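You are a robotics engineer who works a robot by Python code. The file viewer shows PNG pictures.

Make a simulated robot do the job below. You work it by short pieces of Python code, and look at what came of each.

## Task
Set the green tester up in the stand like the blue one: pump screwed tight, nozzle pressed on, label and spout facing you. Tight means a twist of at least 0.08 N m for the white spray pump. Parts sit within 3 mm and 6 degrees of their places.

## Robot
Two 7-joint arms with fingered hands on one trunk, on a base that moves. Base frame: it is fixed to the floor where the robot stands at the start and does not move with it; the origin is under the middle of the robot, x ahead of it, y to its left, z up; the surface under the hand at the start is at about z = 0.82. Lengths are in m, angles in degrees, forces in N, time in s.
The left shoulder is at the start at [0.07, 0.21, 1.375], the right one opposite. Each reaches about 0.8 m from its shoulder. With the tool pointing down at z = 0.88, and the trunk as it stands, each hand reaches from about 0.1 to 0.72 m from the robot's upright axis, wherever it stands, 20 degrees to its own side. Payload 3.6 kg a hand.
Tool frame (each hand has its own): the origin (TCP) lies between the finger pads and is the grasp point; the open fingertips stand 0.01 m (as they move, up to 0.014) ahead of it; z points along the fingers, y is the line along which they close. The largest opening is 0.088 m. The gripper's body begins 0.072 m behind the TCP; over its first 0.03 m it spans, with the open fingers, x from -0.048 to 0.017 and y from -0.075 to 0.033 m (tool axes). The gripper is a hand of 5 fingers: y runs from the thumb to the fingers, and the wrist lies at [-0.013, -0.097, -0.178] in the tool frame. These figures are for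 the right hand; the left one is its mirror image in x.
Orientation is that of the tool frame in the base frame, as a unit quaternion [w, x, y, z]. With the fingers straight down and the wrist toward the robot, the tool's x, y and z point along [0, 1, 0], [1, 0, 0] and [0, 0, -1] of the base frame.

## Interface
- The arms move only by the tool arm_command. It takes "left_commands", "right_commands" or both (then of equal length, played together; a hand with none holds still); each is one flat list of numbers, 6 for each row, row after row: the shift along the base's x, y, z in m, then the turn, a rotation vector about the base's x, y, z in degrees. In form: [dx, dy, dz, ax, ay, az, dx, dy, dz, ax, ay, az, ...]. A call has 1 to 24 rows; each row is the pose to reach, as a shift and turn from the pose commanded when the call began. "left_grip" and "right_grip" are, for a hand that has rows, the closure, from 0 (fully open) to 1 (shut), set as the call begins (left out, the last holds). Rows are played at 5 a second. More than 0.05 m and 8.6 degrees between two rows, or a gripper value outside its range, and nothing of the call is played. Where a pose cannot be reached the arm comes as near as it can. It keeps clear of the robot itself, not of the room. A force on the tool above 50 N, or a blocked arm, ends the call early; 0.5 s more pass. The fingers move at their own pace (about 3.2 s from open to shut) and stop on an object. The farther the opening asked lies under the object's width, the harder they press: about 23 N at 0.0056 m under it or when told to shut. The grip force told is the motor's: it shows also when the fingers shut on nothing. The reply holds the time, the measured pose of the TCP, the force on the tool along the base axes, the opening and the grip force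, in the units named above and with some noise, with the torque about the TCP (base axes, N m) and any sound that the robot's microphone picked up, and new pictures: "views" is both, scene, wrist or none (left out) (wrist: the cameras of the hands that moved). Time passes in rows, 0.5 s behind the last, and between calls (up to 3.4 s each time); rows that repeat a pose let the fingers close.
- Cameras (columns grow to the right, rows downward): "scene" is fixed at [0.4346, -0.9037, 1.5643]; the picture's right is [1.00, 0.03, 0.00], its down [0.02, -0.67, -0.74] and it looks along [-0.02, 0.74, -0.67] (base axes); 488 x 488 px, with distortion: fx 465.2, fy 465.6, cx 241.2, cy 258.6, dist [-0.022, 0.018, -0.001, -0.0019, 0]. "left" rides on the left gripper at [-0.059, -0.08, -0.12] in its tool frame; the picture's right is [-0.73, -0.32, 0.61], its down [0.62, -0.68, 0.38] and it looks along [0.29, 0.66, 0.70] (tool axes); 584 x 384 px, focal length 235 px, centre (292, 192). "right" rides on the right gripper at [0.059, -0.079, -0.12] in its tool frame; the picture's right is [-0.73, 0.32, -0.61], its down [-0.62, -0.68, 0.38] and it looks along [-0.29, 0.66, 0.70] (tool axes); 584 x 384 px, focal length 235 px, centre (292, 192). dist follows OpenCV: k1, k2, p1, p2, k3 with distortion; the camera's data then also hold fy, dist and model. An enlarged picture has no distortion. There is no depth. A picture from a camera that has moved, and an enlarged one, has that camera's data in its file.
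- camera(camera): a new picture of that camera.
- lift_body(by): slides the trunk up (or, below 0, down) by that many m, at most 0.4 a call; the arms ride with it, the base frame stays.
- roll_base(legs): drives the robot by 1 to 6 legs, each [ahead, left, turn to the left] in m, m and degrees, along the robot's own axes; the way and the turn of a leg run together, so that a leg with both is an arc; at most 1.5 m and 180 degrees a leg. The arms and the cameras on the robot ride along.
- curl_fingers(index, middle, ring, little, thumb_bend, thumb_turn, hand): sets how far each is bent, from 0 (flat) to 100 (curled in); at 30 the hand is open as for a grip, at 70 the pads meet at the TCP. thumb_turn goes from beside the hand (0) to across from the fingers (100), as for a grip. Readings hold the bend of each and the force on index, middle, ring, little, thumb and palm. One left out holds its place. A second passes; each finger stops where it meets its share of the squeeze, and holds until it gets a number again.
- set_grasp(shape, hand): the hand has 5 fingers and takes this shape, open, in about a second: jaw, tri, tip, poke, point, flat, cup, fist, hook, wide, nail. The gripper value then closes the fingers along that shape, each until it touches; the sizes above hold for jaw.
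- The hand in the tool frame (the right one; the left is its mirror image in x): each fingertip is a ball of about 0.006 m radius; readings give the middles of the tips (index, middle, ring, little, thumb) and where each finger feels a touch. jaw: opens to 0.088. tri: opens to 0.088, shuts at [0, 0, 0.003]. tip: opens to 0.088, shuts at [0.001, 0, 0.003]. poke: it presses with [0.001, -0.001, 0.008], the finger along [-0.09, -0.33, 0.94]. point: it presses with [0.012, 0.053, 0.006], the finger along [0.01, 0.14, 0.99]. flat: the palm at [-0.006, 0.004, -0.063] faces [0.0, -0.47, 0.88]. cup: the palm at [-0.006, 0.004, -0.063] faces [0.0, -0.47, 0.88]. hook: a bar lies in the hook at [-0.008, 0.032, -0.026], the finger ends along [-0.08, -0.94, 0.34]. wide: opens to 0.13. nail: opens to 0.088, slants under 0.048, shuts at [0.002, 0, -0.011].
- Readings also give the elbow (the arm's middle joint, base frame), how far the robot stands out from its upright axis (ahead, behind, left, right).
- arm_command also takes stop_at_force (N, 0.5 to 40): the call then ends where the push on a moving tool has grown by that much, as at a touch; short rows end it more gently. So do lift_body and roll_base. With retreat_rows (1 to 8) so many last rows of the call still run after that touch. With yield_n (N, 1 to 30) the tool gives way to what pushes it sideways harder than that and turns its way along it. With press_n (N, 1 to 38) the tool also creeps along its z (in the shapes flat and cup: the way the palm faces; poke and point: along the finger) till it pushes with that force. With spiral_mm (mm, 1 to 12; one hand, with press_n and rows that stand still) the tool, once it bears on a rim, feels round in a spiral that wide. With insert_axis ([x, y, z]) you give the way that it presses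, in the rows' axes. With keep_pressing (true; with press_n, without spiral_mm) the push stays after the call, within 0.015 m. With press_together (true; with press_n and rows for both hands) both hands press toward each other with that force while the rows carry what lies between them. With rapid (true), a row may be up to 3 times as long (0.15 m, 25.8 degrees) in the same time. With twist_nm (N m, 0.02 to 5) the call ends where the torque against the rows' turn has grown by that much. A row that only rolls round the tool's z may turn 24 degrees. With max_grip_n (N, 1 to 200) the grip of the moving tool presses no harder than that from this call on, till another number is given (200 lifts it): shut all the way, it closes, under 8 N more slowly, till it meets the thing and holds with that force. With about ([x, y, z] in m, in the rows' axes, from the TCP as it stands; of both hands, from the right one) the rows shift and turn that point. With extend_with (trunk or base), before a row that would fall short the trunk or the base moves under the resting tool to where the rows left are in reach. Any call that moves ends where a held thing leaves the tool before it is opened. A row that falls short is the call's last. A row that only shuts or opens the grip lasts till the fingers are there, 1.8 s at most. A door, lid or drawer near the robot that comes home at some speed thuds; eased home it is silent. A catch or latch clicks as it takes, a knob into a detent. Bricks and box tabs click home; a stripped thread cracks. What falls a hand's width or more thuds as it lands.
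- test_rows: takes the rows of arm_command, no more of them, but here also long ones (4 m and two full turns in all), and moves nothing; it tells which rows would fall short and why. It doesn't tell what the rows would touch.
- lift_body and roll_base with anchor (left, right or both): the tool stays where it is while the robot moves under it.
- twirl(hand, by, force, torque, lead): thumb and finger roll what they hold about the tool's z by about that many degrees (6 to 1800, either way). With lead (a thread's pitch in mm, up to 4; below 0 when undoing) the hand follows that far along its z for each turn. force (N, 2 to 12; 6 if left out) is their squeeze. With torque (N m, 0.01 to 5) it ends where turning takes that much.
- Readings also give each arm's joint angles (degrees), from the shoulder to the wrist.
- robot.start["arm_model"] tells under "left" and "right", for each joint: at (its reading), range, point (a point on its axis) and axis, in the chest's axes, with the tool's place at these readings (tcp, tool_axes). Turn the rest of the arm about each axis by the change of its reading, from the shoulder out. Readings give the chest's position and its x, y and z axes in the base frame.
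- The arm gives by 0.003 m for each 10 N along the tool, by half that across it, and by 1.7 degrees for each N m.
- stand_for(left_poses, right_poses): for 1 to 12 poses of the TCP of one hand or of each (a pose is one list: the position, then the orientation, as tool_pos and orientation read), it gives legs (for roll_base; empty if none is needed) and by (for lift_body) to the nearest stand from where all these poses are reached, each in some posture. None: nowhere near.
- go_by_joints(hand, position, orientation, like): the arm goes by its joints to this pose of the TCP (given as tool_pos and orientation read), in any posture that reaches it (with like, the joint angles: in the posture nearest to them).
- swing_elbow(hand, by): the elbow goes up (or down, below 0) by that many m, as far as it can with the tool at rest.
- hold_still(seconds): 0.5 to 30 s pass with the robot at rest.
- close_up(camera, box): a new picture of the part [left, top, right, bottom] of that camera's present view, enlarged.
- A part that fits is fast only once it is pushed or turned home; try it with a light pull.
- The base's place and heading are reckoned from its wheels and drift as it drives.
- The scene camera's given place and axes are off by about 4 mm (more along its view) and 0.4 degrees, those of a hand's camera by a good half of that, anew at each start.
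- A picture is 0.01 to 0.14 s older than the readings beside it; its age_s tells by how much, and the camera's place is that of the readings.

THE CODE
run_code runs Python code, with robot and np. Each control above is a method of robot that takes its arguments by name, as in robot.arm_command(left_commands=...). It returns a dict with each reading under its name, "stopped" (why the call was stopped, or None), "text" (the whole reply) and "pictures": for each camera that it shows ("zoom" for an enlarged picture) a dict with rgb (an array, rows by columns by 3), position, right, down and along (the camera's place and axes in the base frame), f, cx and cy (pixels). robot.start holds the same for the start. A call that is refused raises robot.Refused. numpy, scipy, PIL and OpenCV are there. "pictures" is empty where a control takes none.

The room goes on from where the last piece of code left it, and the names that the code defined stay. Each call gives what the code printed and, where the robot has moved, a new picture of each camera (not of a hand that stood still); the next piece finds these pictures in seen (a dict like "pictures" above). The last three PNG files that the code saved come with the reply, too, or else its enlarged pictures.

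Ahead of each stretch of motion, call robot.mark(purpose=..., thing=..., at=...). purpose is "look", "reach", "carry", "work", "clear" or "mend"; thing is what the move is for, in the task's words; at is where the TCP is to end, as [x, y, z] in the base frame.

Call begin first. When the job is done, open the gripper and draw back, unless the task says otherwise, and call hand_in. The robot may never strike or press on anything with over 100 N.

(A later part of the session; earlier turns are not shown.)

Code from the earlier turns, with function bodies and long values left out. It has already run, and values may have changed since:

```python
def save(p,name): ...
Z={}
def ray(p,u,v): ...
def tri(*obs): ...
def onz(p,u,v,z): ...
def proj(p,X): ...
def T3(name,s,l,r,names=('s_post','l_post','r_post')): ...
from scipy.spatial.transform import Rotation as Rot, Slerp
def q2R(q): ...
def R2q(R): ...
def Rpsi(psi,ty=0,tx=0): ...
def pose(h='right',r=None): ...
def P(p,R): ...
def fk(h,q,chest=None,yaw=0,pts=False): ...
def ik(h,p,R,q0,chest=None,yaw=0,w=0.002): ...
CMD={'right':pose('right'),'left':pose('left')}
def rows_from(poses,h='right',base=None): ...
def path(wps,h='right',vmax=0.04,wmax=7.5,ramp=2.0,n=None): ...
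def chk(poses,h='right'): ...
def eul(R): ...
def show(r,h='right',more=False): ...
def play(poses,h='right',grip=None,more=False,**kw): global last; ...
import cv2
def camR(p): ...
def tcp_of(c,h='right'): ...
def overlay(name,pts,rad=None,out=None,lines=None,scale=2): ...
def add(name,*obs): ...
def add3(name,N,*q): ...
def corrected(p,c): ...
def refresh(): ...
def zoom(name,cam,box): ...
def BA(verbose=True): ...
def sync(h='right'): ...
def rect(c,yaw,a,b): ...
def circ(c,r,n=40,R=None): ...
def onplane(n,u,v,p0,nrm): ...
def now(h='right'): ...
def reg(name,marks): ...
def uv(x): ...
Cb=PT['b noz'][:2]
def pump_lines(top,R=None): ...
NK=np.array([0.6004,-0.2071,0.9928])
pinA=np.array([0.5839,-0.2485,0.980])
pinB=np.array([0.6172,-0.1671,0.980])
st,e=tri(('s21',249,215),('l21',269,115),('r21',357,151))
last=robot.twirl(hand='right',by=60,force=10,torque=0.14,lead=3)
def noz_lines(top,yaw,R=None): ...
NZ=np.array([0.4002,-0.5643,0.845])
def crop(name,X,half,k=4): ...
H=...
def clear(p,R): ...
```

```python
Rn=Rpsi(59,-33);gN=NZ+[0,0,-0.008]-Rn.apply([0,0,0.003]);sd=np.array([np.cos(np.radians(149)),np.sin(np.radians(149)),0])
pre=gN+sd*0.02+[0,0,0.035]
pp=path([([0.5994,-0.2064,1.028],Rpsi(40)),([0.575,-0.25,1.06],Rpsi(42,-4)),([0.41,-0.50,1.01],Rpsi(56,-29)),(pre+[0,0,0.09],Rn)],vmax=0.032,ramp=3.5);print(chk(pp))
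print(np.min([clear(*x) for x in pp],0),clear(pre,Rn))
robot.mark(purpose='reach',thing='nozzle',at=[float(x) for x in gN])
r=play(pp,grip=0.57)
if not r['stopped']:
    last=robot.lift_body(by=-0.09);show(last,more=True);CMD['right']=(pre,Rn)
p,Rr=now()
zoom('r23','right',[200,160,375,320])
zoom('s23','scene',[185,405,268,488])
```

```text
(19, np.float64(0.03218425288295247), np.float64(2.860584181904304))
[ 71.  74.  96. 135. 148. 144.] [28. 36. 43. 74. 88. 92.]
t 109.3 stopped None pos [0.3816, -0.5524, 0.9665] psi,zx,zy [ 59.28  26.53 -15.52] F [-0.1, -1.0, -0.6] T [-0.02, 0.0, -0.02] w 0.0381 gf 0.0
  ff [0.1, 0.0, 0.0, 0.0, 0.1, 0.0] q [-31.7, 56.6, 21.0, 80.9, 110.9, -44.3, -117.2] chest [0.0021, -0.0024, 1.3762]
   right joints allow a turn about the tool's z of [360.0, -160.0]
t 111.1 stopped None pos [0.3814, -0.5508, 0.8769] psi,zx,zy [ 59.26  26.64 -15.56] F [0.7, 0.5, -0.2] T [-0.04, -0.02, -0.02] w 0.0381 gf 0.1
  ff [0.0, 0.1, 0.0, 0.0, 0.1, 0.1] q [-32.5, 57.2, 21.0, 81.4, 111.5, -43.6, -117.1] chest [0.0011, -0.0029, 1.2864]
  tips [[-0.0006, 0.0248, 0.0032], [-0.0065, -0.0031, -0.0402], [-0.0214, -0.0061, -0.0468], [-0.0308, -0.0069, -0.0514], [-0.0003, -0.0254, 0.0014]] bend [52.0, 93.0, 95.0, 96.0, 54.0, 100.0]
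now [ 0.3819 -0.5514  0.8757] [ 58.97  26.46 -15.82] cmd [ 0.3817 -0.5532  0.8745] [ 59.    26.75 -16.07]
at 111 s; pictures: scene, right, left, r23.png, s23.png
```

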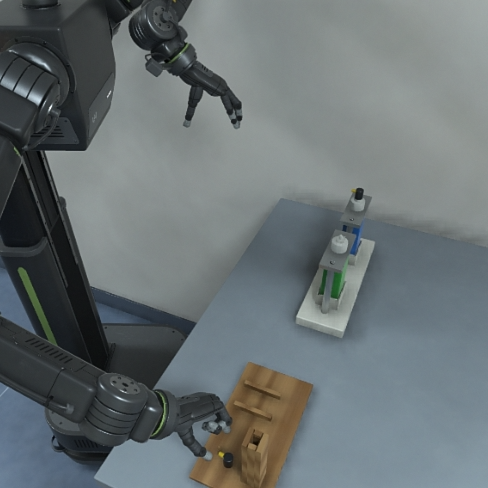

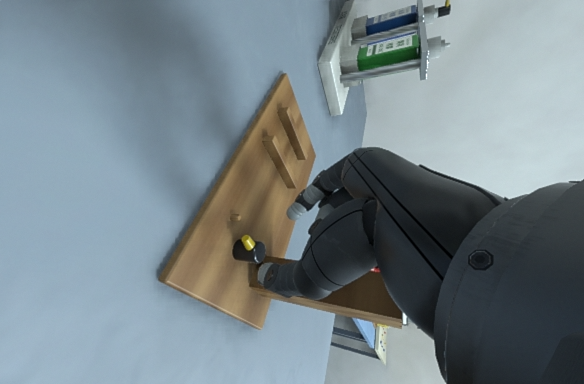

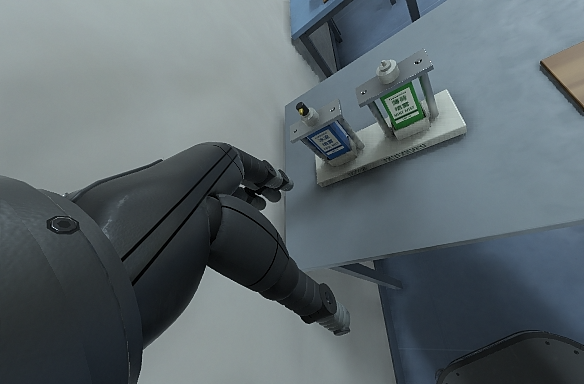

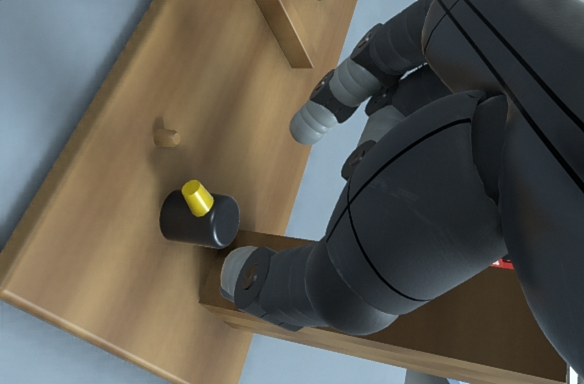

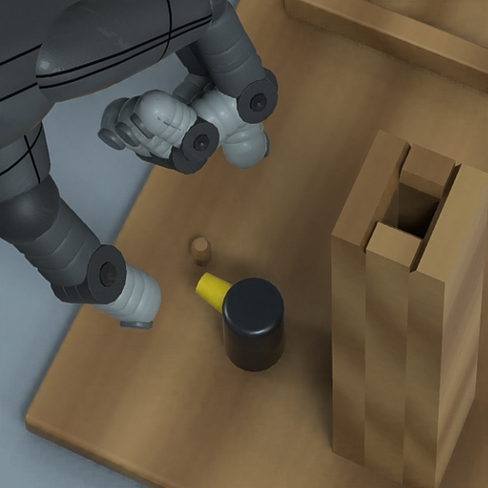

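```python
tips=[p+Rr.apply(t) for t in last['right_fingertips']]
ti,e1=tri(('s23',245,145),('r23',307,127));tt,e2=tri(('s23',137,299),('r23',242,272));print(ti,e1,ti-tips[0]);print(tt,e2,tt-tips[4])
nz,e=tri(('s23',253,305),('r23',226,221));sp,e2=tri(('s23',201,281),('r23',191,188));print(nz,e,sp,e2,np.degrees(np.arctan2(*(sp-nz)[[1,0]])))
print(tri(('s23',199.5,244),('r23',175,139)))
zoom('l23','left',[345,35,445,101]);zoom('s23b','scene',[300,200,380,280])
overlay('s23',[tips[0],tips[4]],0.006,lines=noz_lines(nz,149))
```

```text
[ 0.397  -0.5314  0.8723] [1.1, 1.1] [ 0.0004 -0.0001 -0.001 ]
[ 0.3713 -0.5744  0.8716] [1.3, 1.3] [ 0.0016 -0.0007 -0.0031]
[ 0.4005 -0.5631  0.8461] [1.4, 1.4] [ 0.3857 -0.5545  0.8411] [1.3, 1.3] 150.07705408267563
(array([ 0.384 , -0.54  ,  0.8329]), [1.3, 1.3])
at 111 s; pictures: l23.png, s23b.png, o_s23.png
```

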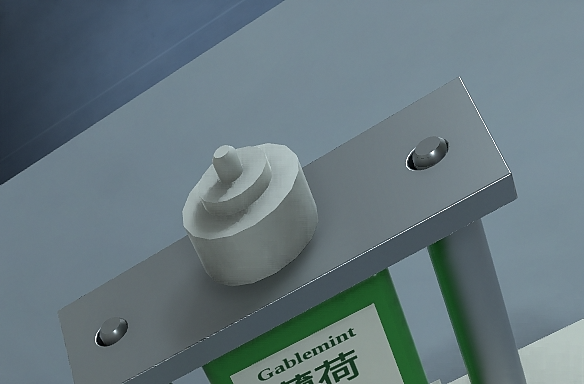

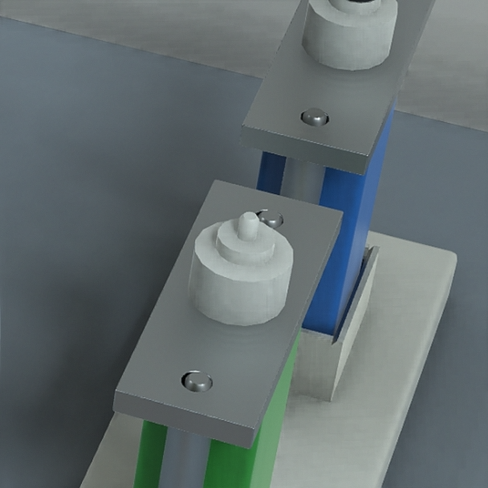

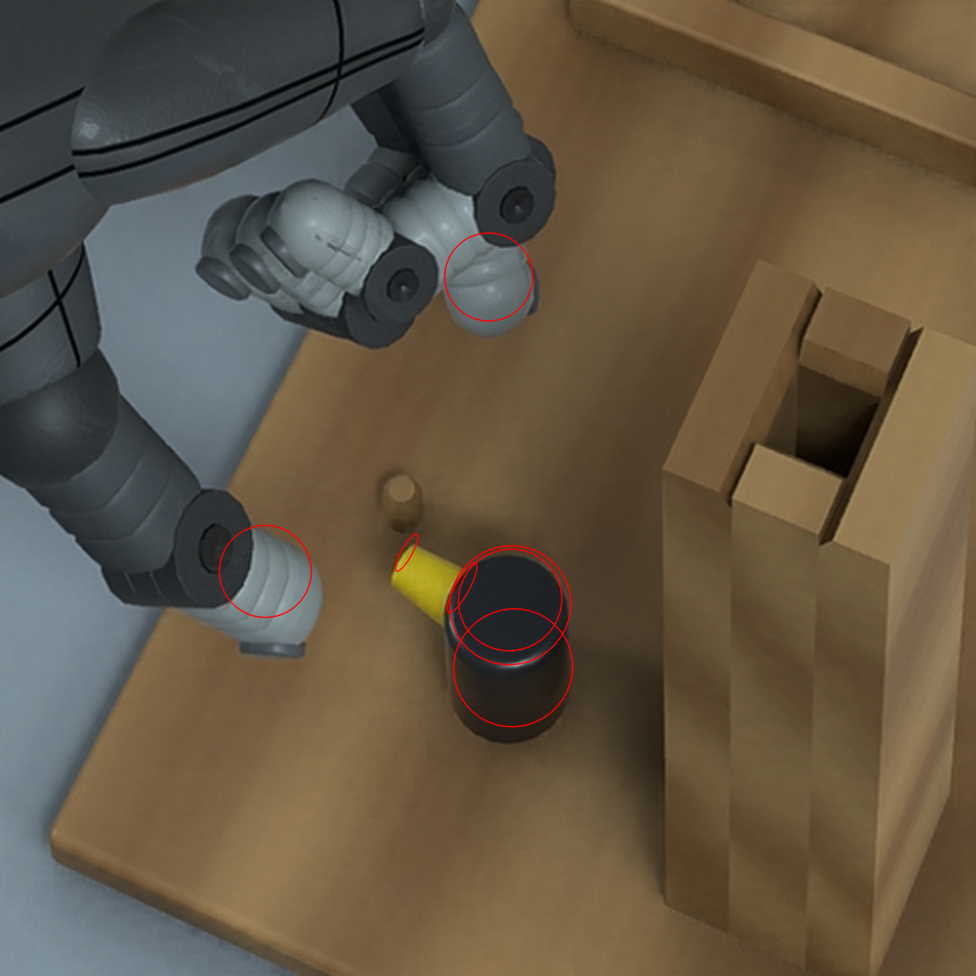

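```python
reg('l23',[(pinA,429,145),(pinB,111,326)])
ST,e=tri(('s23b',249,216),('l23',223,152));print('stem',ST,e)
g=pre+[0.0166,-0.0101,-0.0344]
r=play([(pre+(g-pre)*s,Rn) for s in (0.12,0.36,0.62,0.83,0.95,1)],grip=0.68,stop_at_force=4,more=True)
p,Rr=now()
zoom('r24','right',[230,185,340,290])
zoom('s24','scene',[185,405,268,488])
```

```text
reg l23 [-0.6 -0.2  0.5] [-0.   -0.13 -0.04] [-0.6  0.3  0.4 -0.4]
stem [ 0.6007 -0.2083  1.0118] [0.1, 0.1]
t 113.2 stopped None pos [0.3977, -0.562, 0.8426] psi,zx,zy [ 59.14  26.48 -15.65] F [0.7, 0.3, -0.6] T [0.02, -0.03, 0.02] w 0.0259 gf 0.1
  ff [0.1, 0.0, 0.1, 0.1, 0.0, 0.1] q [-19.1, 54.4, 12.2, 69.6, 110.8, -46.6, -123.6] chest [0.0016, -0.003, 1.2864]
   right joints allow a turn about the tool's z of [360.0, -210.0]
  tips [[-0.0001, 0.0194, 0.004], [-0.0079, -0.0038, -0.0393], [-0.021, -0.006, -0.0471], [-0.0303, -0.0072, -0.0527], [0.0003, -0.0215, 0.003]] bend [57.0, 93.0, 95.0, 96.0, 58.0, 100.0]
now [ 0.3984 -0.5624  0.8401] [ 58.89  26.4  -15.78] cmd [ 0.3983 -0.5633  0.8401] [ 59.    26.75 -16.07]
at 113 s; pictures: scene, right, r24.png, s24.png
```

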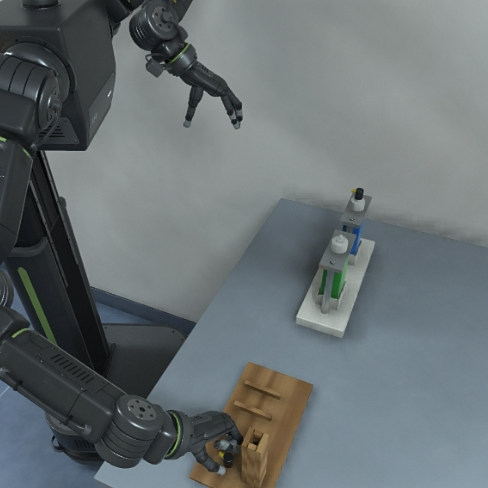

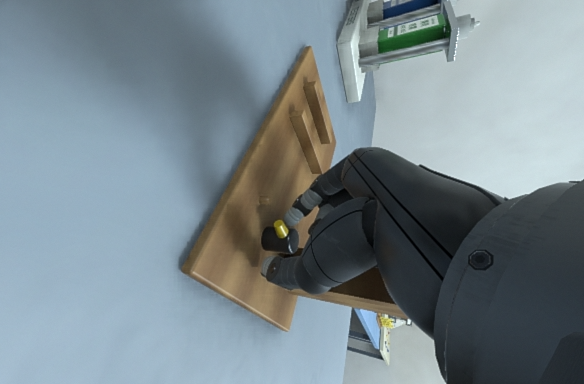

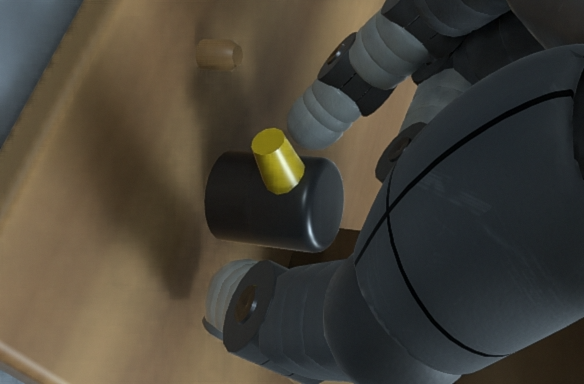

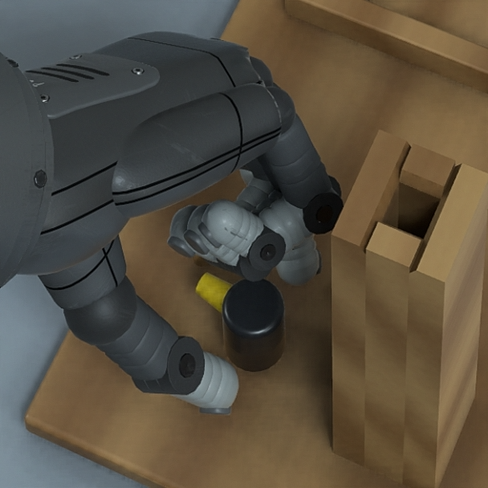

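```python
tips=[p+Rr.apply(t) for t in last['right_fingertips']]
ti,e1=tri(('s24',296,263),('r24',314,124));tt,e2=tri(('s24',216,386),('r24',240,297))
nz,e=tri(('s24',253,305),('r24',324,204));sp,e3=tri(('s24',201,281),('r24',267,141))
yd=np.array([np.cos(np.radians(59)),np.sin(np.radians(59)),0])
loc=lambda x:np.array([(x-nz)@sd,(x-nz)@yd,(x-nz)[2]])
print(nz,e,loc(sp),e3);print(loc(ti),e1,loc(tt),e2);print(loc(tips[0]),loc(tips[4]))
```

```text
[ 0.4003 -0.5633  0.8457] [1.0, 1.0] [ 0.0172 -0.0002 -0.0052] [0.9, 0.9]
[-0.0009  0.0195 -0.0092] [0.8, 0.8] [-0.0013 -0.0198 -0.0095] [1.2, 1.2]
[-0.0002  0.0192 -0.0089] [ 0.0008 -0.0217 -0.0084]
at 113 s; pictures: none, as the robot has not moved
```

```python
r=play([CMD['right']],grip=1.0,max_grip_n=16,more=True)
p,Rr=now()
zoom('r25','right',[230,185,340,290])
zoom('s25','scene',[185,405,268,488])
```

```text
t 114.8 stopped None pos [0.3975, -0.5622, 0.8426] psi,zx,zy [ 59.14  26.48 -15.65] F [-0.5, -0.8, 0.0] T [-0.02, 0.02, 0.01] w 0.0094 gf 15.5
  ff [15.6, 0.1, 0.0, 0.0, 15.5, 0.0] q [-19.1, 54.4, 12.2, 69.6, 110.8, -46.5, -123.6] chest [0.0015, -0.003, 1.2864]
   left_mean force [-0.12, -0.03, -0.12]
   right_mean force [-0.13, -0.12, 0.16]
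   right_touch [[0.0006, 0.0067, 0.0026], None, None, None, [0.001, -0.01, 0.002]]
   right joints allow a turn about the tool's z of [360.0, -210.0]
  tips [[0.0009, 0.0091, 0.0031], [-0.0068, -0.0031, -0.0462], [-0.0213, -0.0059, -0.0503], [-0.0297, -0.0071, -0.0562], [-0.0009, -0.0144, 0.002]] bend [66.0, 98.0, 99.0, 100.0, 63.0, 100.0]
now [ 0.3982 -0.5625  0.8401] [ 58.86  26.38 -15.82] cmd [ 0.3983 -0.5633  0.8401] [ 59.    26.75 -16.07]
at 115 s; pictures: scene, right, r25.png, s25.png
```

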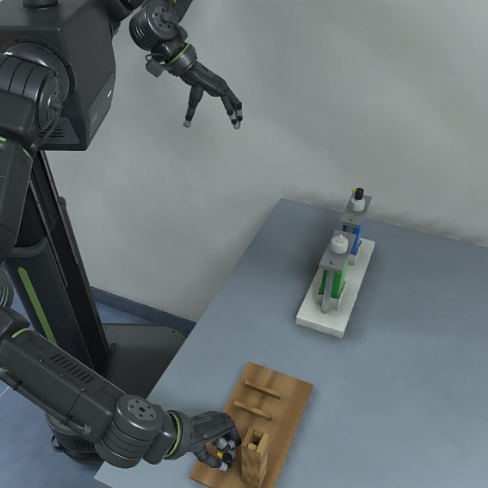

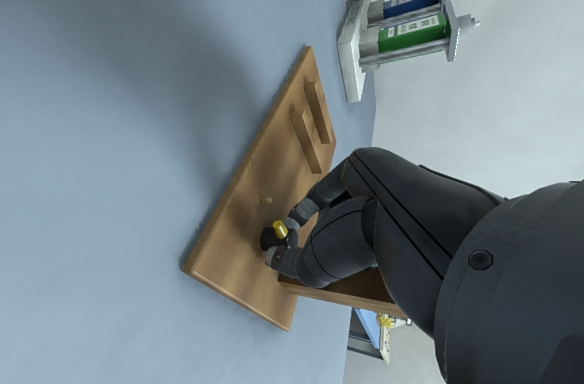

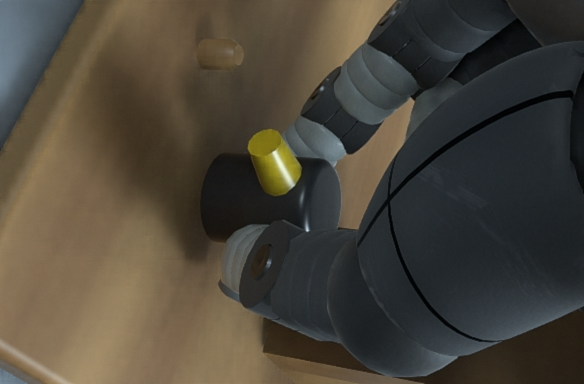

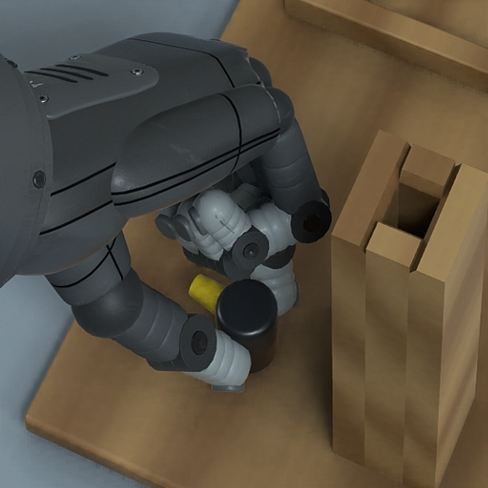

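```python
Rq=Rpsi(67.7,-33)
t=np.array([ST[0]-0.001,ST[1]+0.0005,1.034])
pp=path([(g+[0,0,0.015],Rn),(g+sd*0.008+[0,0.01,0.06],Rn),([0.45,-0.45,1.01],Rpsi(61,-33)),([0.575,-0.25,1.058],Rpsi(66.7,-33)),(t+[-0.001,-0.002,0.014],Rq),(t,Rq)],vmax=0.028,ramp=4.5);print(chk(pp),np.min([clear(*x) for x in pp],0))
robot.mark(purpose='carry',thing='nozzle',at=[float(t[0]),float(t[1]),1.025])
r=play(pp,more=True)
p,Rr=now()
zoom('r26','right',[190,165,340,330])
zoom('s26','scene',[300,190,380,270])
zoom('l26','left',[325,25,445,105])
```

```text
(24, np.float64(0.02931599217557994), np.float64(0.6350602751274437)) [ 9. 17. 24. 49. 62. 68.]
t 120.2 stopped None pos [0.6006, -0.2069, 1.0371] psi,zx,zy [ 67.62  28.85 -11.56] F [-0.1, -0.3, 0.6] T [0.0, -0.02, 0.01] w 0.0094 gf 16.0
  ff [15.4, 0.0, 0.0, 0.0, 15.3, 0.0] q [-66.5, 135.2, 39.0, 101.5, 46.6, -12.1, 16.8] chest [0.004, -0.0011, 1.2871]
   right_touch [[0.0013, 0.0077, 0.0023], None, None, None, [0.0014, -0.0098, 0.0018]]
   right joints allow a turn about the tool's z of [0.0, 0.0]
  tips [[0.0009, 0.0091, 0.0031], [-0.0073, -0.0023, -0.0491], [-0.0211, -0.0047, -0.0552], [-0.0311, -0.0052, -0.0587], [-0.0009, -0.0144, 0.002]] bend [66.0, 100.0, 100.0, 100.0, 63.0, 100.0]
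now [ 0.6021 -0.2073  1.0346] [ 67.36  28.76 -11.83] cmd [ 0.5997 -0.2078  1.034 ] [ 67.7   28.87 -11.84]
at 120 s; pictures: scene, right, r26.png, s26.png, l26.png
```

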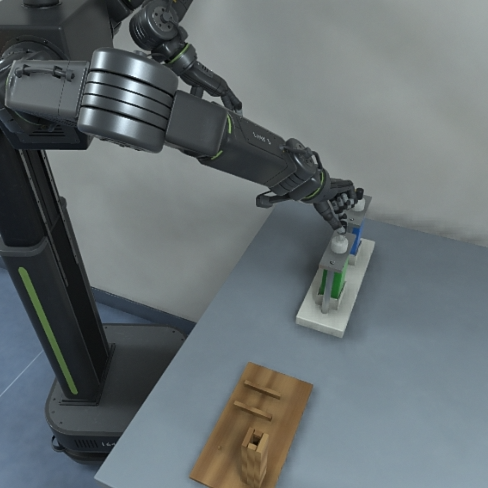

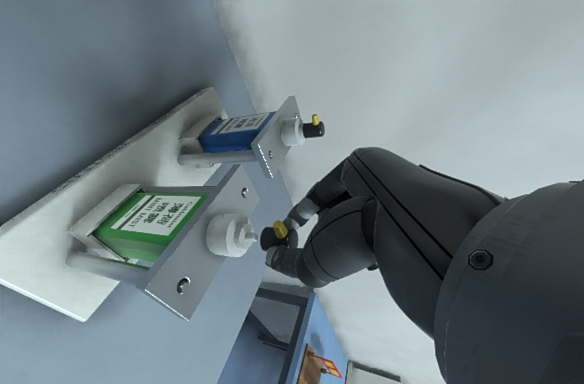

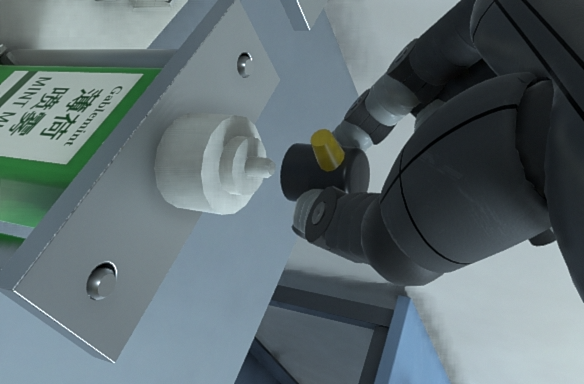

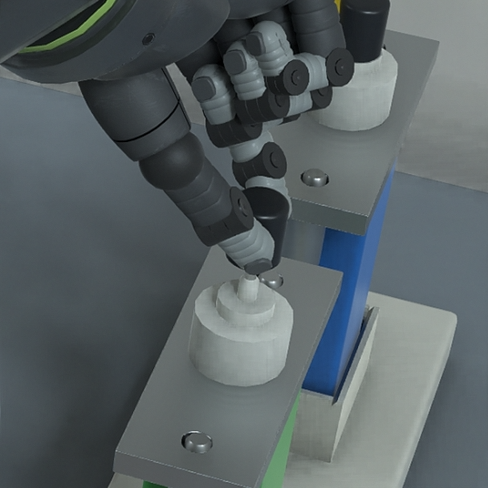

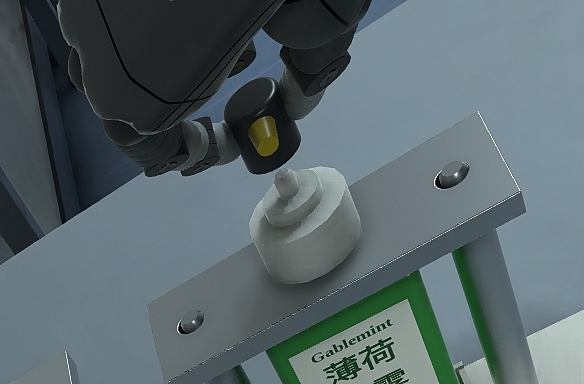

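```python
reg('l26',[(pinA,451,168),(pinB,189,317),(ST,281.5,173)]);reg('r26',[(pinA,108,283),(pinB,250,65),(ST,271.5,168)])
def samepose(a,b): Z[a].update({k:Z[b][k] for k in ('position','right','down','along')})
zoom('r26z','right',[220,200,317,264]);samepose('r26z','r26')
zoom('l26z','left',[335,25,432,89]);samepose('l26z','l26')
nz,e=tri(('l26',250,99),('r26',358,172),('s26',266,201));sp,e2=tri(('l26',267,147),('r26',321,139));print(nz-ST,e,sp-nz,e2,np.degrees(np.arctan2(*(sp-nz)[[1,0]])))
def noz_lines(top,yaw,R=None):
    R=(R or Rot.identity())*Rot.from_euler('z',yaw,degrees=True);top=np.array(top);Rx=R*Rot.from_euler('y',90,degrees=True)
    return [circ(top,0.007,R=R),circ(top+R.apply([0,0,-0.0015]),0.0085,R=R),circ(top+R.apply([0,0,-0.02]),0.0085,R=R),circ(top+R.apply([0.0173,0,-0.0055]),0.0028,R=Rx),circ(top+R.apply([0.008,0,-0.0055]),0.0038,R=Rx)]
r=robot.test_rows(right_commands=rows_from([(t+[-0.002,0,-d],Rq) for d in (0,0.005,0.01,0.02,0.03)]));print(r['text'])
for n,hf in (('s26',70),('l26z',80),('r26z',130)):
    overlay(crop(n,nz-[0,0,0.014],hf),[],lines=noz_lines(nz,157.7)+[circ(ST,0.002)],scale=int(420/hf))
```

```text
reg l26 [0.7 0.1 0. ] [-0.01  0.1   0.05] [-0.3 -0.2  0.4 -0.3  0.2  0.5]
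reg r26 [-1.1 -0.1 -1.1] [-0.01 -0.08  0.02] [-0.7  0.7  0.3 -0.2 -0.  -0.5]
[0.0005 0.0005 0.0288] [0.9, 1.0, 0.6] [-0.0148  0.0055 -0.0062] [0.1, 0.1] 159.51747952771157
every row is in reach
right fingertips at the last pose, as now bent (base frame): [[0.601, -0.198, 1.003], [0.577, -0.201, 1.051], [0.584, -0.207, 1.063], [0.589, -0.209, 1.072], [0.593, -0.22, 1.004]]
at 120 s; pictures: scene, o_s26c.png, o_l26zc.png, o_r26zc.png
```

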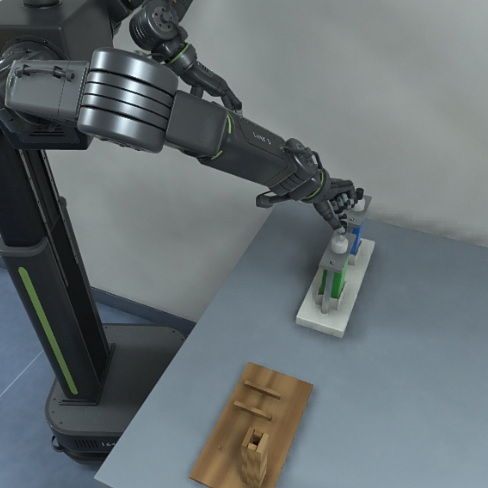

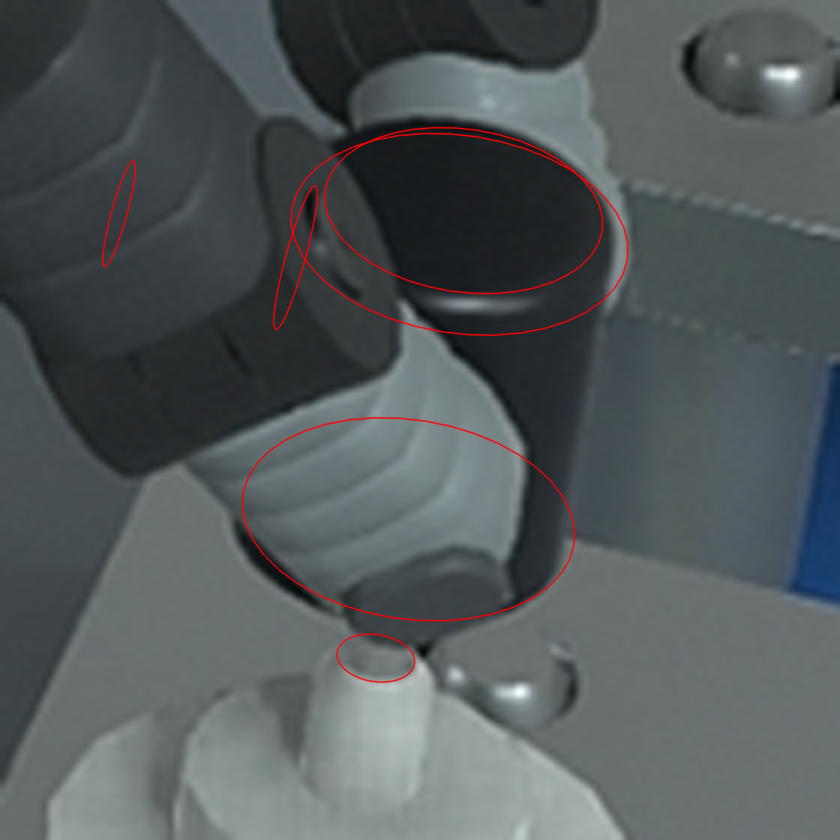

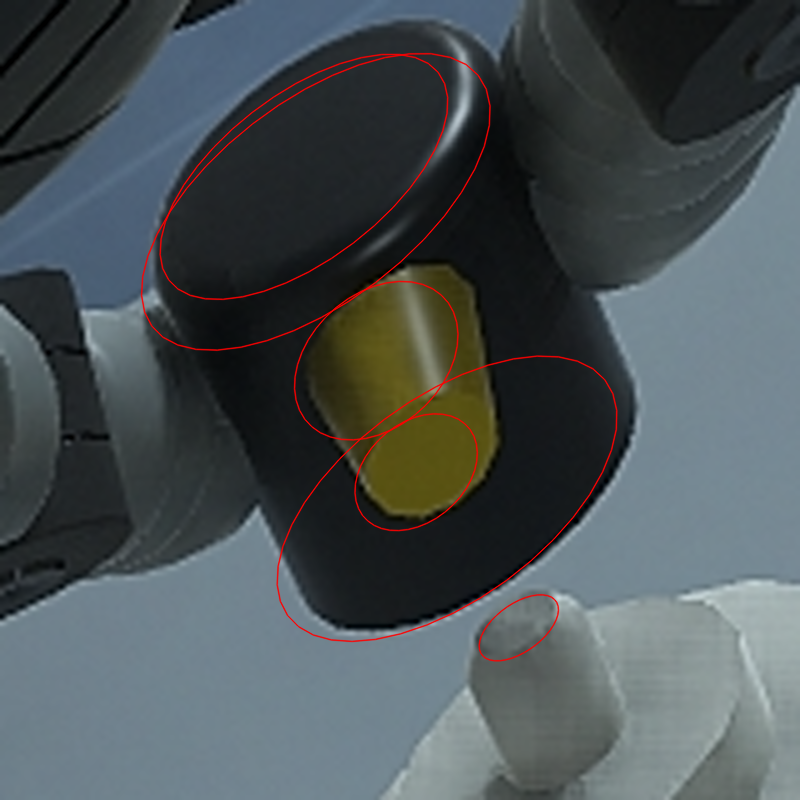

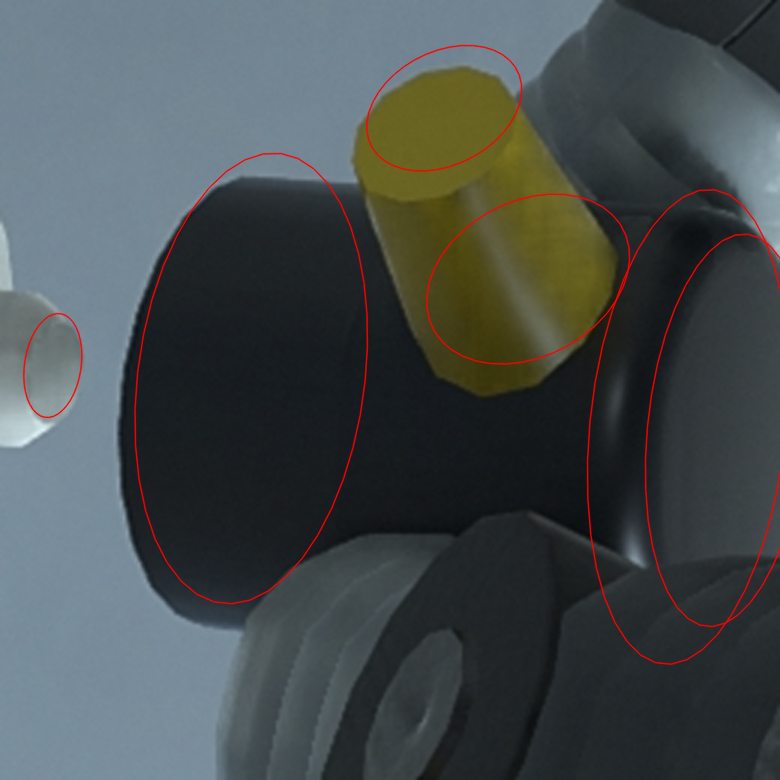

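```python
t=CMD['right'][0]+[0.0002,0.0004,0]
r=play([(t+[0,0,-d],Rq) for d in (0.002,0.0045,0.0065)],stop_at_force=3)
p,Rr=now()
zoom('r27','right',[190,165,340,330]);zoom('r27z','right',[220,200,317,264])
zoom('s27','scene',[300,190,380,270])
zoom('l27z','left',[335,25,432,89])
```

```text
t 121.3 stopped None pos [0.5995, -0.2052, 1.0295] psi,zx,zy [ 67.62  28.85 -11.56] F [-0.2, -0.5, 0.0] T [0.04, -0.01, 0.02] w 0.0094 gf 15.9
  ff [15.4, 0.0, 0.0, 0.0, 15.3, 0.0] q [-66.5, 136.2, 37.5, 101.4, 40.2, -11.3, 23.9] chest [0.0031, -0.0003, 1.2865]
   right_touch [[0.0001, 0.0077, 0.0034], None, None, None, [0.0009, -0.0094, 0.0023]]
   right joints allow a turn about the tool's z of [0.0, -10.0]
now [ 0.6005 -0.2059  1.029 ] [ 67.37  28.74 -11.72] cmd [ 0.5999 -0.2074  1.0275] [ 67.7   28.87 -11.84]
at 121 s; pictures: scene, right, r27z.png, s27.png, l27z.png
```

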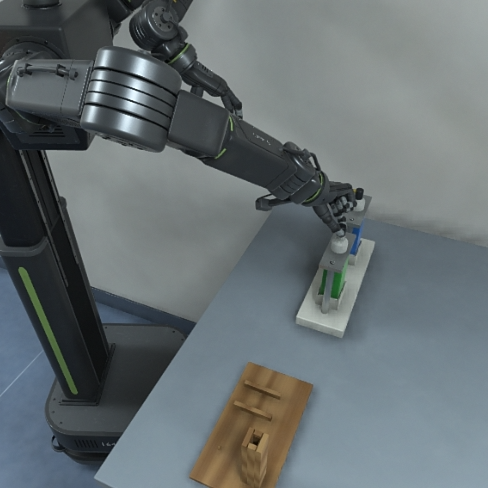

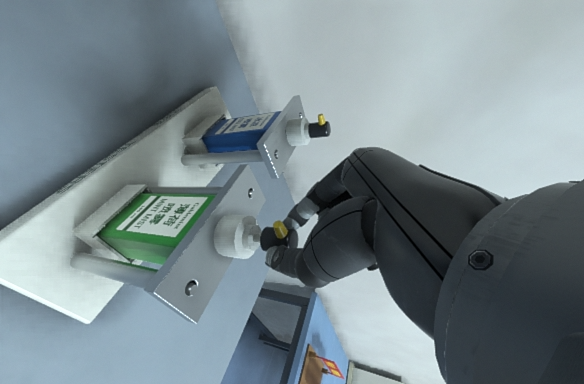

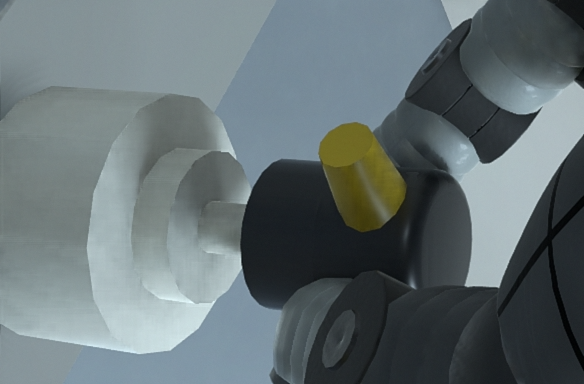

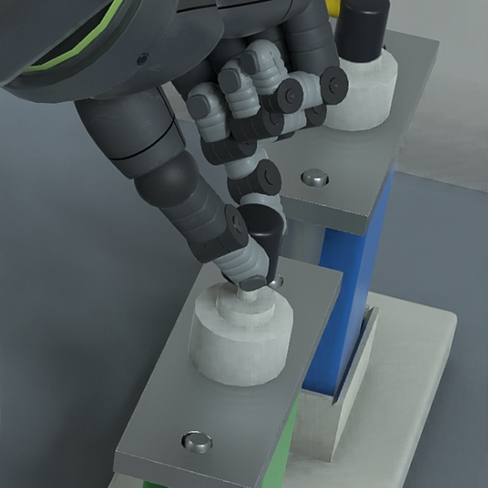

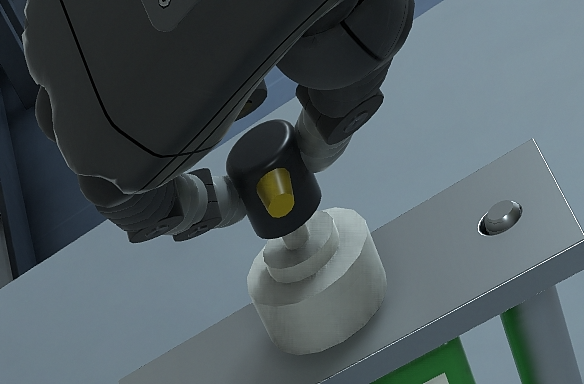

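```python
print(proj('l26z',pinA),proj('l27z',pinA))
save(Z['r27'],'r27.png')
def shift_between(a,b,box):
    A=cv2.cvtColor(Z[a]['rgb'],cv2.COLOR_RGB2GRAY).astype(np.float32);Bm=cv2.cvtColor(Z[b]['rgb'],cv2.COLOR_RGB2GRAY).astype(np.float32)
    x0,y0,x1,y1=box;res=cv2.matchTemplate(Bm,A[y0:y1,x0:x1],cv2.TM_CCOEFF_NORMED);_,m,_,(x,y)=cv2.minMaxLoc(res)
    sub=lambda a,b,c:0.5*(a-c)/(a-2*b+c)
    return np.array([x+sub(*res[y,x-1:x+2])-x0,y+sub(*res[y-1:y+2,x])-y0]),m
dl,m=shift_between('l26z','l27z',(470,190,530,245));print(dl,m)
reg('l27z',[(X,*(proj('l26z',X)+dl)) for X in (pinA,pinB,ST)])
nz26=nz+np.array([-0.0007,-0.001,0])
u,v=proj('l26z',nz26+[-0.01,0.004,-0.006]).astype(int);dn,m=shift_between('l26z','l27z',(u-45,v-65,u+45,v+35));print(dn,m)
ds,m=shift_between('s26','s27',(215,185,283,255));print(ds,m)
nz27,e=tri(('l27z',*(proj('l26z',nz26)+dn)),('s27',*(proj('s26',nz26)+ds)));print(nz27-ST,e)
for n,hf in (('s27',70),('l27z',100)):
    overlay(crop(n,nz27-[0,0,0.018],hf),[],lines=noz_lines(np.r_[ST[:2],nz27[2]],157.7)+[circ(ST-[0,0,0.0085],0.009)],scale=int(420/hf))
```

```text
[499.278  209.7217] [505.6301 209.7875]
[-0.4183 -0.8349] 0.8734129071235657
reg l27z [ 0.6  0.2 -0.2] [-0.02  0.1   0.06] [ 0.1 -0.   0.1  0.1  0.1  0. ]
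[ 9.8247 22.3491] 0.9359864592552185
[-5.2832 17.0511] 0.9922827482223511
[-0.0008 -0.0002  0.0222] [0.1, 0.1]
at 121 s; pictures: r27.png, o_s27c.png, o_l27zc.png
```

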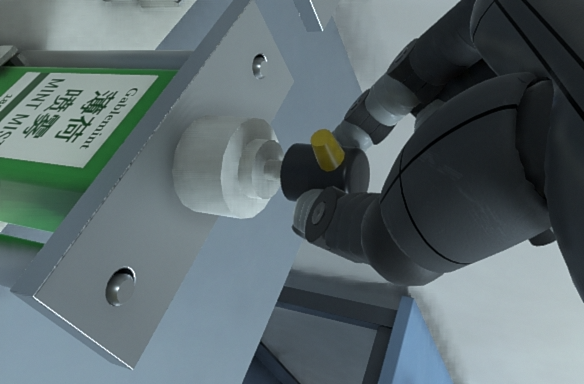

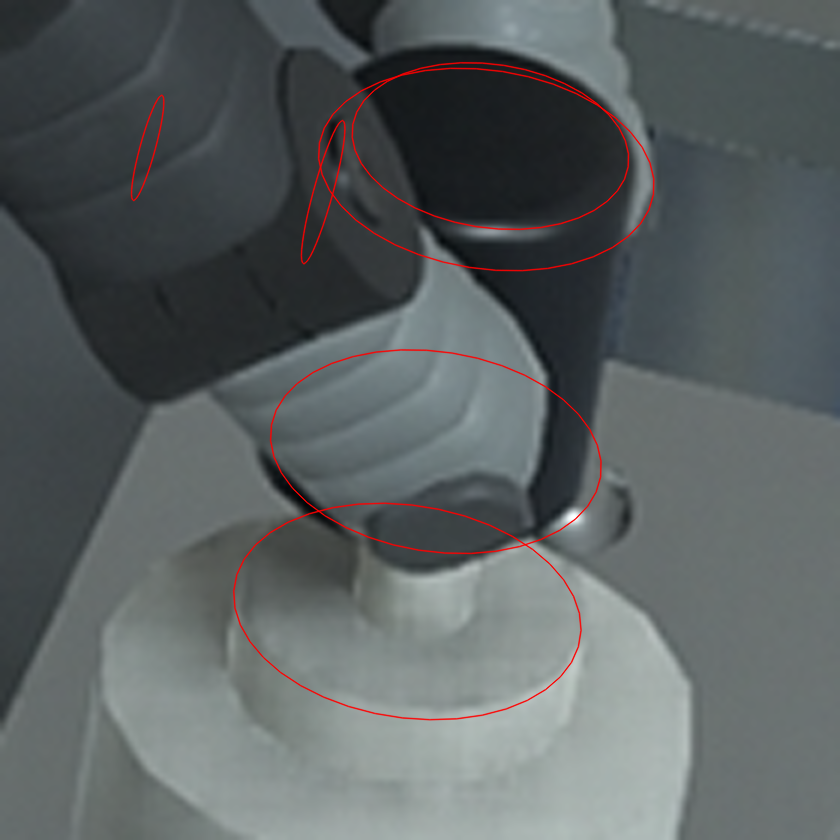

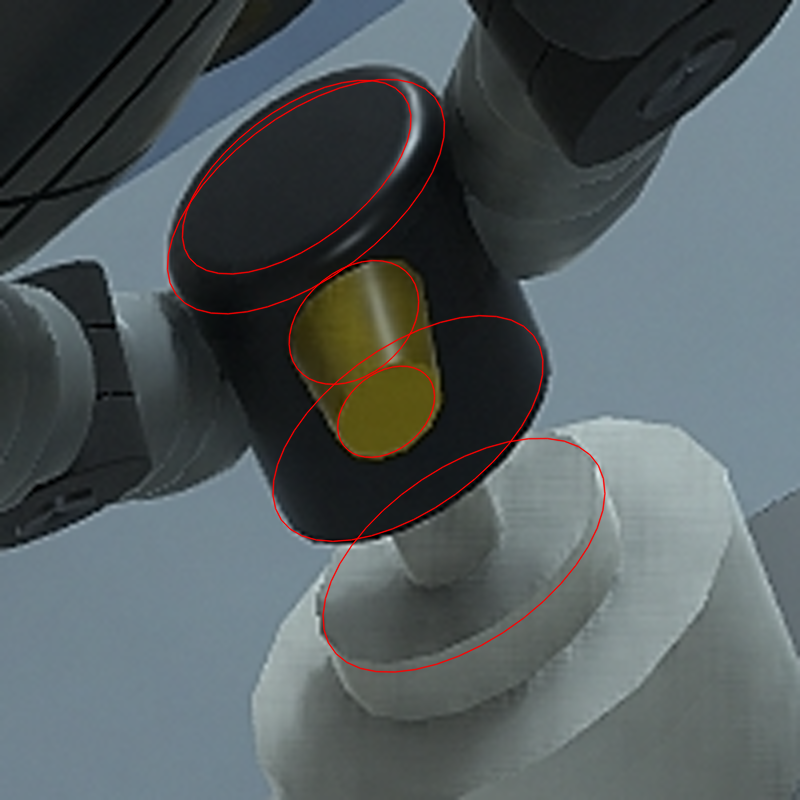

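```python
robot.mark(purpose='work',thing='nozzle',at=[0.6005,-0.2075,1.017])
t=CMD['right'][0]+[0.0006,-0.0001,0]
r=play([(t+[0,0,-d],Rq) for d in (0.0008,0.002,0.0032,0.0044,0.0056,0.0068,0.008,0.0092,0.0104,0.0116,0.0128)],stop_at_force=7,more=True)
print(last['text'].split('chest axes')[1])
p,Rr=now()
zoom('r28z','right',[220,200,317,264])
zoom('s28','scene',[300,190,380,270])
zoom('l28z','left',[335,25,432,89])
```

```text
t 123.9 stopped stopped in row 11 (right hand): the force on the tool changed by as much as was asked; the commanded pose now lies on the row's line, as far along as the tool got pos [0.5994, -0.2072, 1.0231] psi,zx,zy [ 67.62  28.85 -11.56] F [0.0, -0.2, 3.2] T [0.01, -0.01, 0.02] w 0.0091 gf 16.0
  ff [15.0, 0.1, 0.1, 0.0, 15.8, 0.1] q [-65.7, 138.1, 34.5, 100.7, 29.5, -9.7, 36.1] chest [0.0025, -0.0018, 1.2844]
   right_touch [[0.001, 0.0068, 0.0031], None, None, None, [0.0026, -0.0085, 0.0023]]
   right joints allow a turn about the tool's z of [0.0, -10.0]
   stopped in row 11 (right hand) the force on the tool changed by as much as was asked; the commanded pose now lies on the row's line, as far along as the tool got
  tips [[-0.0002, 0.0109, 0.0042], [-0.0073, -0.0023, -0.0491], [-0.0209, -0.0037, -0.0543], [-0.0311, -0.0052, -0.0587], [0.0026, -0.0123, 0.0018]] bend [65.0, 100.0, 100.0, 100.0, 63.0, 100.0]
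: [[1.0, -0.0001, -0.0026], [0.0001, 1.0, 0.001], [0.0026, -0.001, 1.0]]
stopped in row 11 (right hand): the force on the tool changed by as much as was asked; the commanded pose now lies on the row's line, as far along as the tool got
now [ 0.6011 -0.2068  1.0225] [ 67.39  28.87 -11.76] cmd [ 0.5994 -0.2072  1.0231] [ 67.62  28.85 -11.56]
at 124 s; pictures: scene, right, r28z.png, s28.png, l28z.png
```

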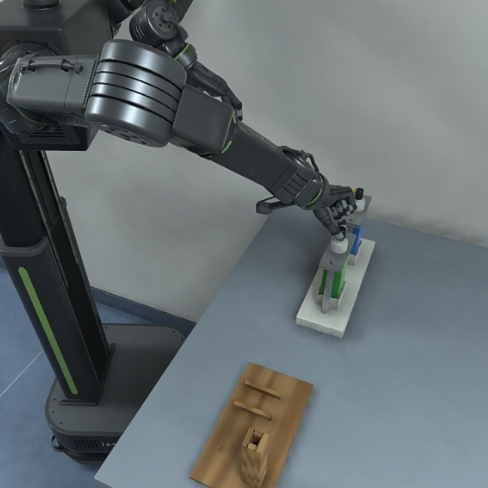

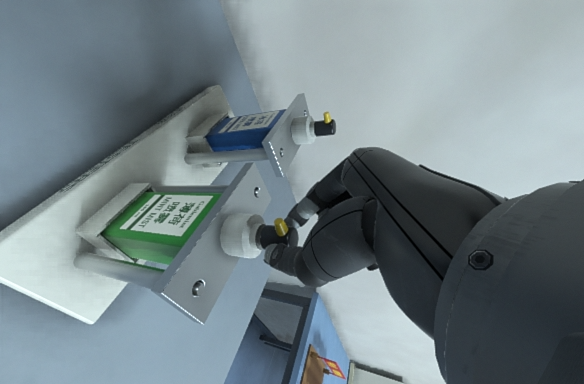

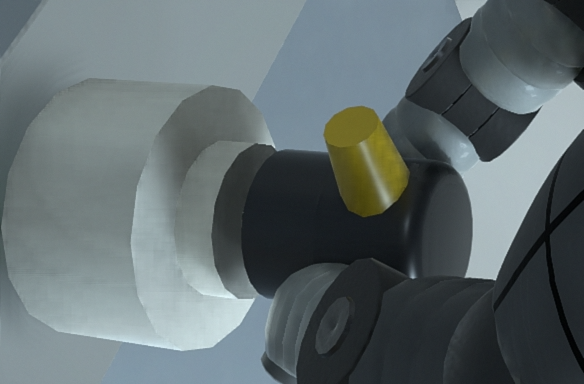

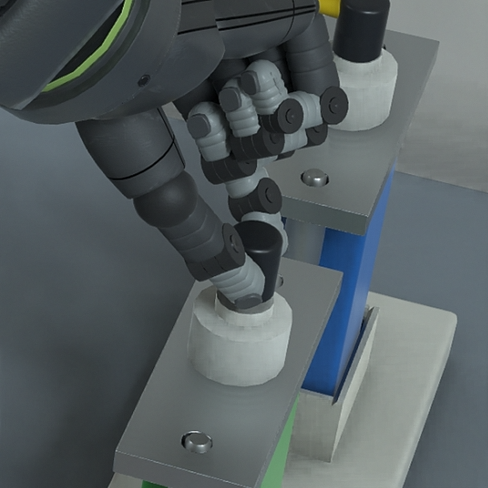

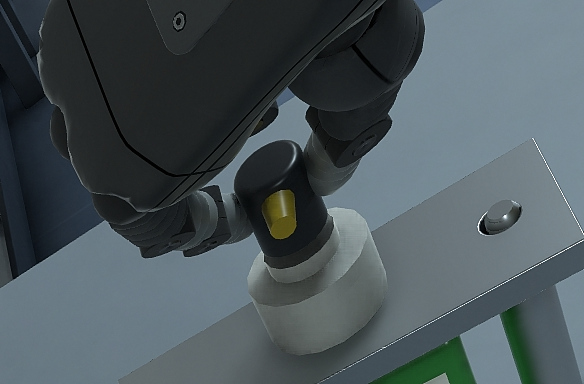

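```python
def reg_left(n):
    dl,m=shift_between('l26z',n,(470,190,530,245));reg(n,[(X,*(proj('l26z',X)+dl)) for X in (pinA,pinB,ST)])
reg_left('l28z')
ds,m=shift_between('s27','s28',(250,200,286,232));print(ds,m)
dn,m=shift_between('l27z','l28z',(225,118,300,165));print(dn,m)
nz28,e=tri(('l28z',*(proj('l27z',nz27)+dn)),('s28',*(proj('s27',nz27)+ds)));print(nz28-ST,nz28,e)
zoom('r28','right',[190,165,340,330])
for n,hf in (('s28',70),('l28z',100)):
    overlay(crop(n,nz28-[0,0,0.014],hf),[],lines=noz_lines(np.r_[ST[:2],nz28[2]],157.7)+[circ(ST-[0,0,0.0085],0.009)],scale=int(420/hf))
```

```text
reg l28z [ 0.6  0.2 -0.2] [-0.01  0.11  0.06] [ 0.1 -0.   0.1  0.1  0.1  0. ]
[-0.6454 16.6432] 0.9636189341545105
[ 7.2946 20.3754] 0.9196743369102478
[-0.0002 -0.0002  0.0157] [ 0.6005 -0.2085  1.0274] [0.0, 0.0]
at 124 s; pictures: r28.png, o_s28c.png, o_l28zc.png
```

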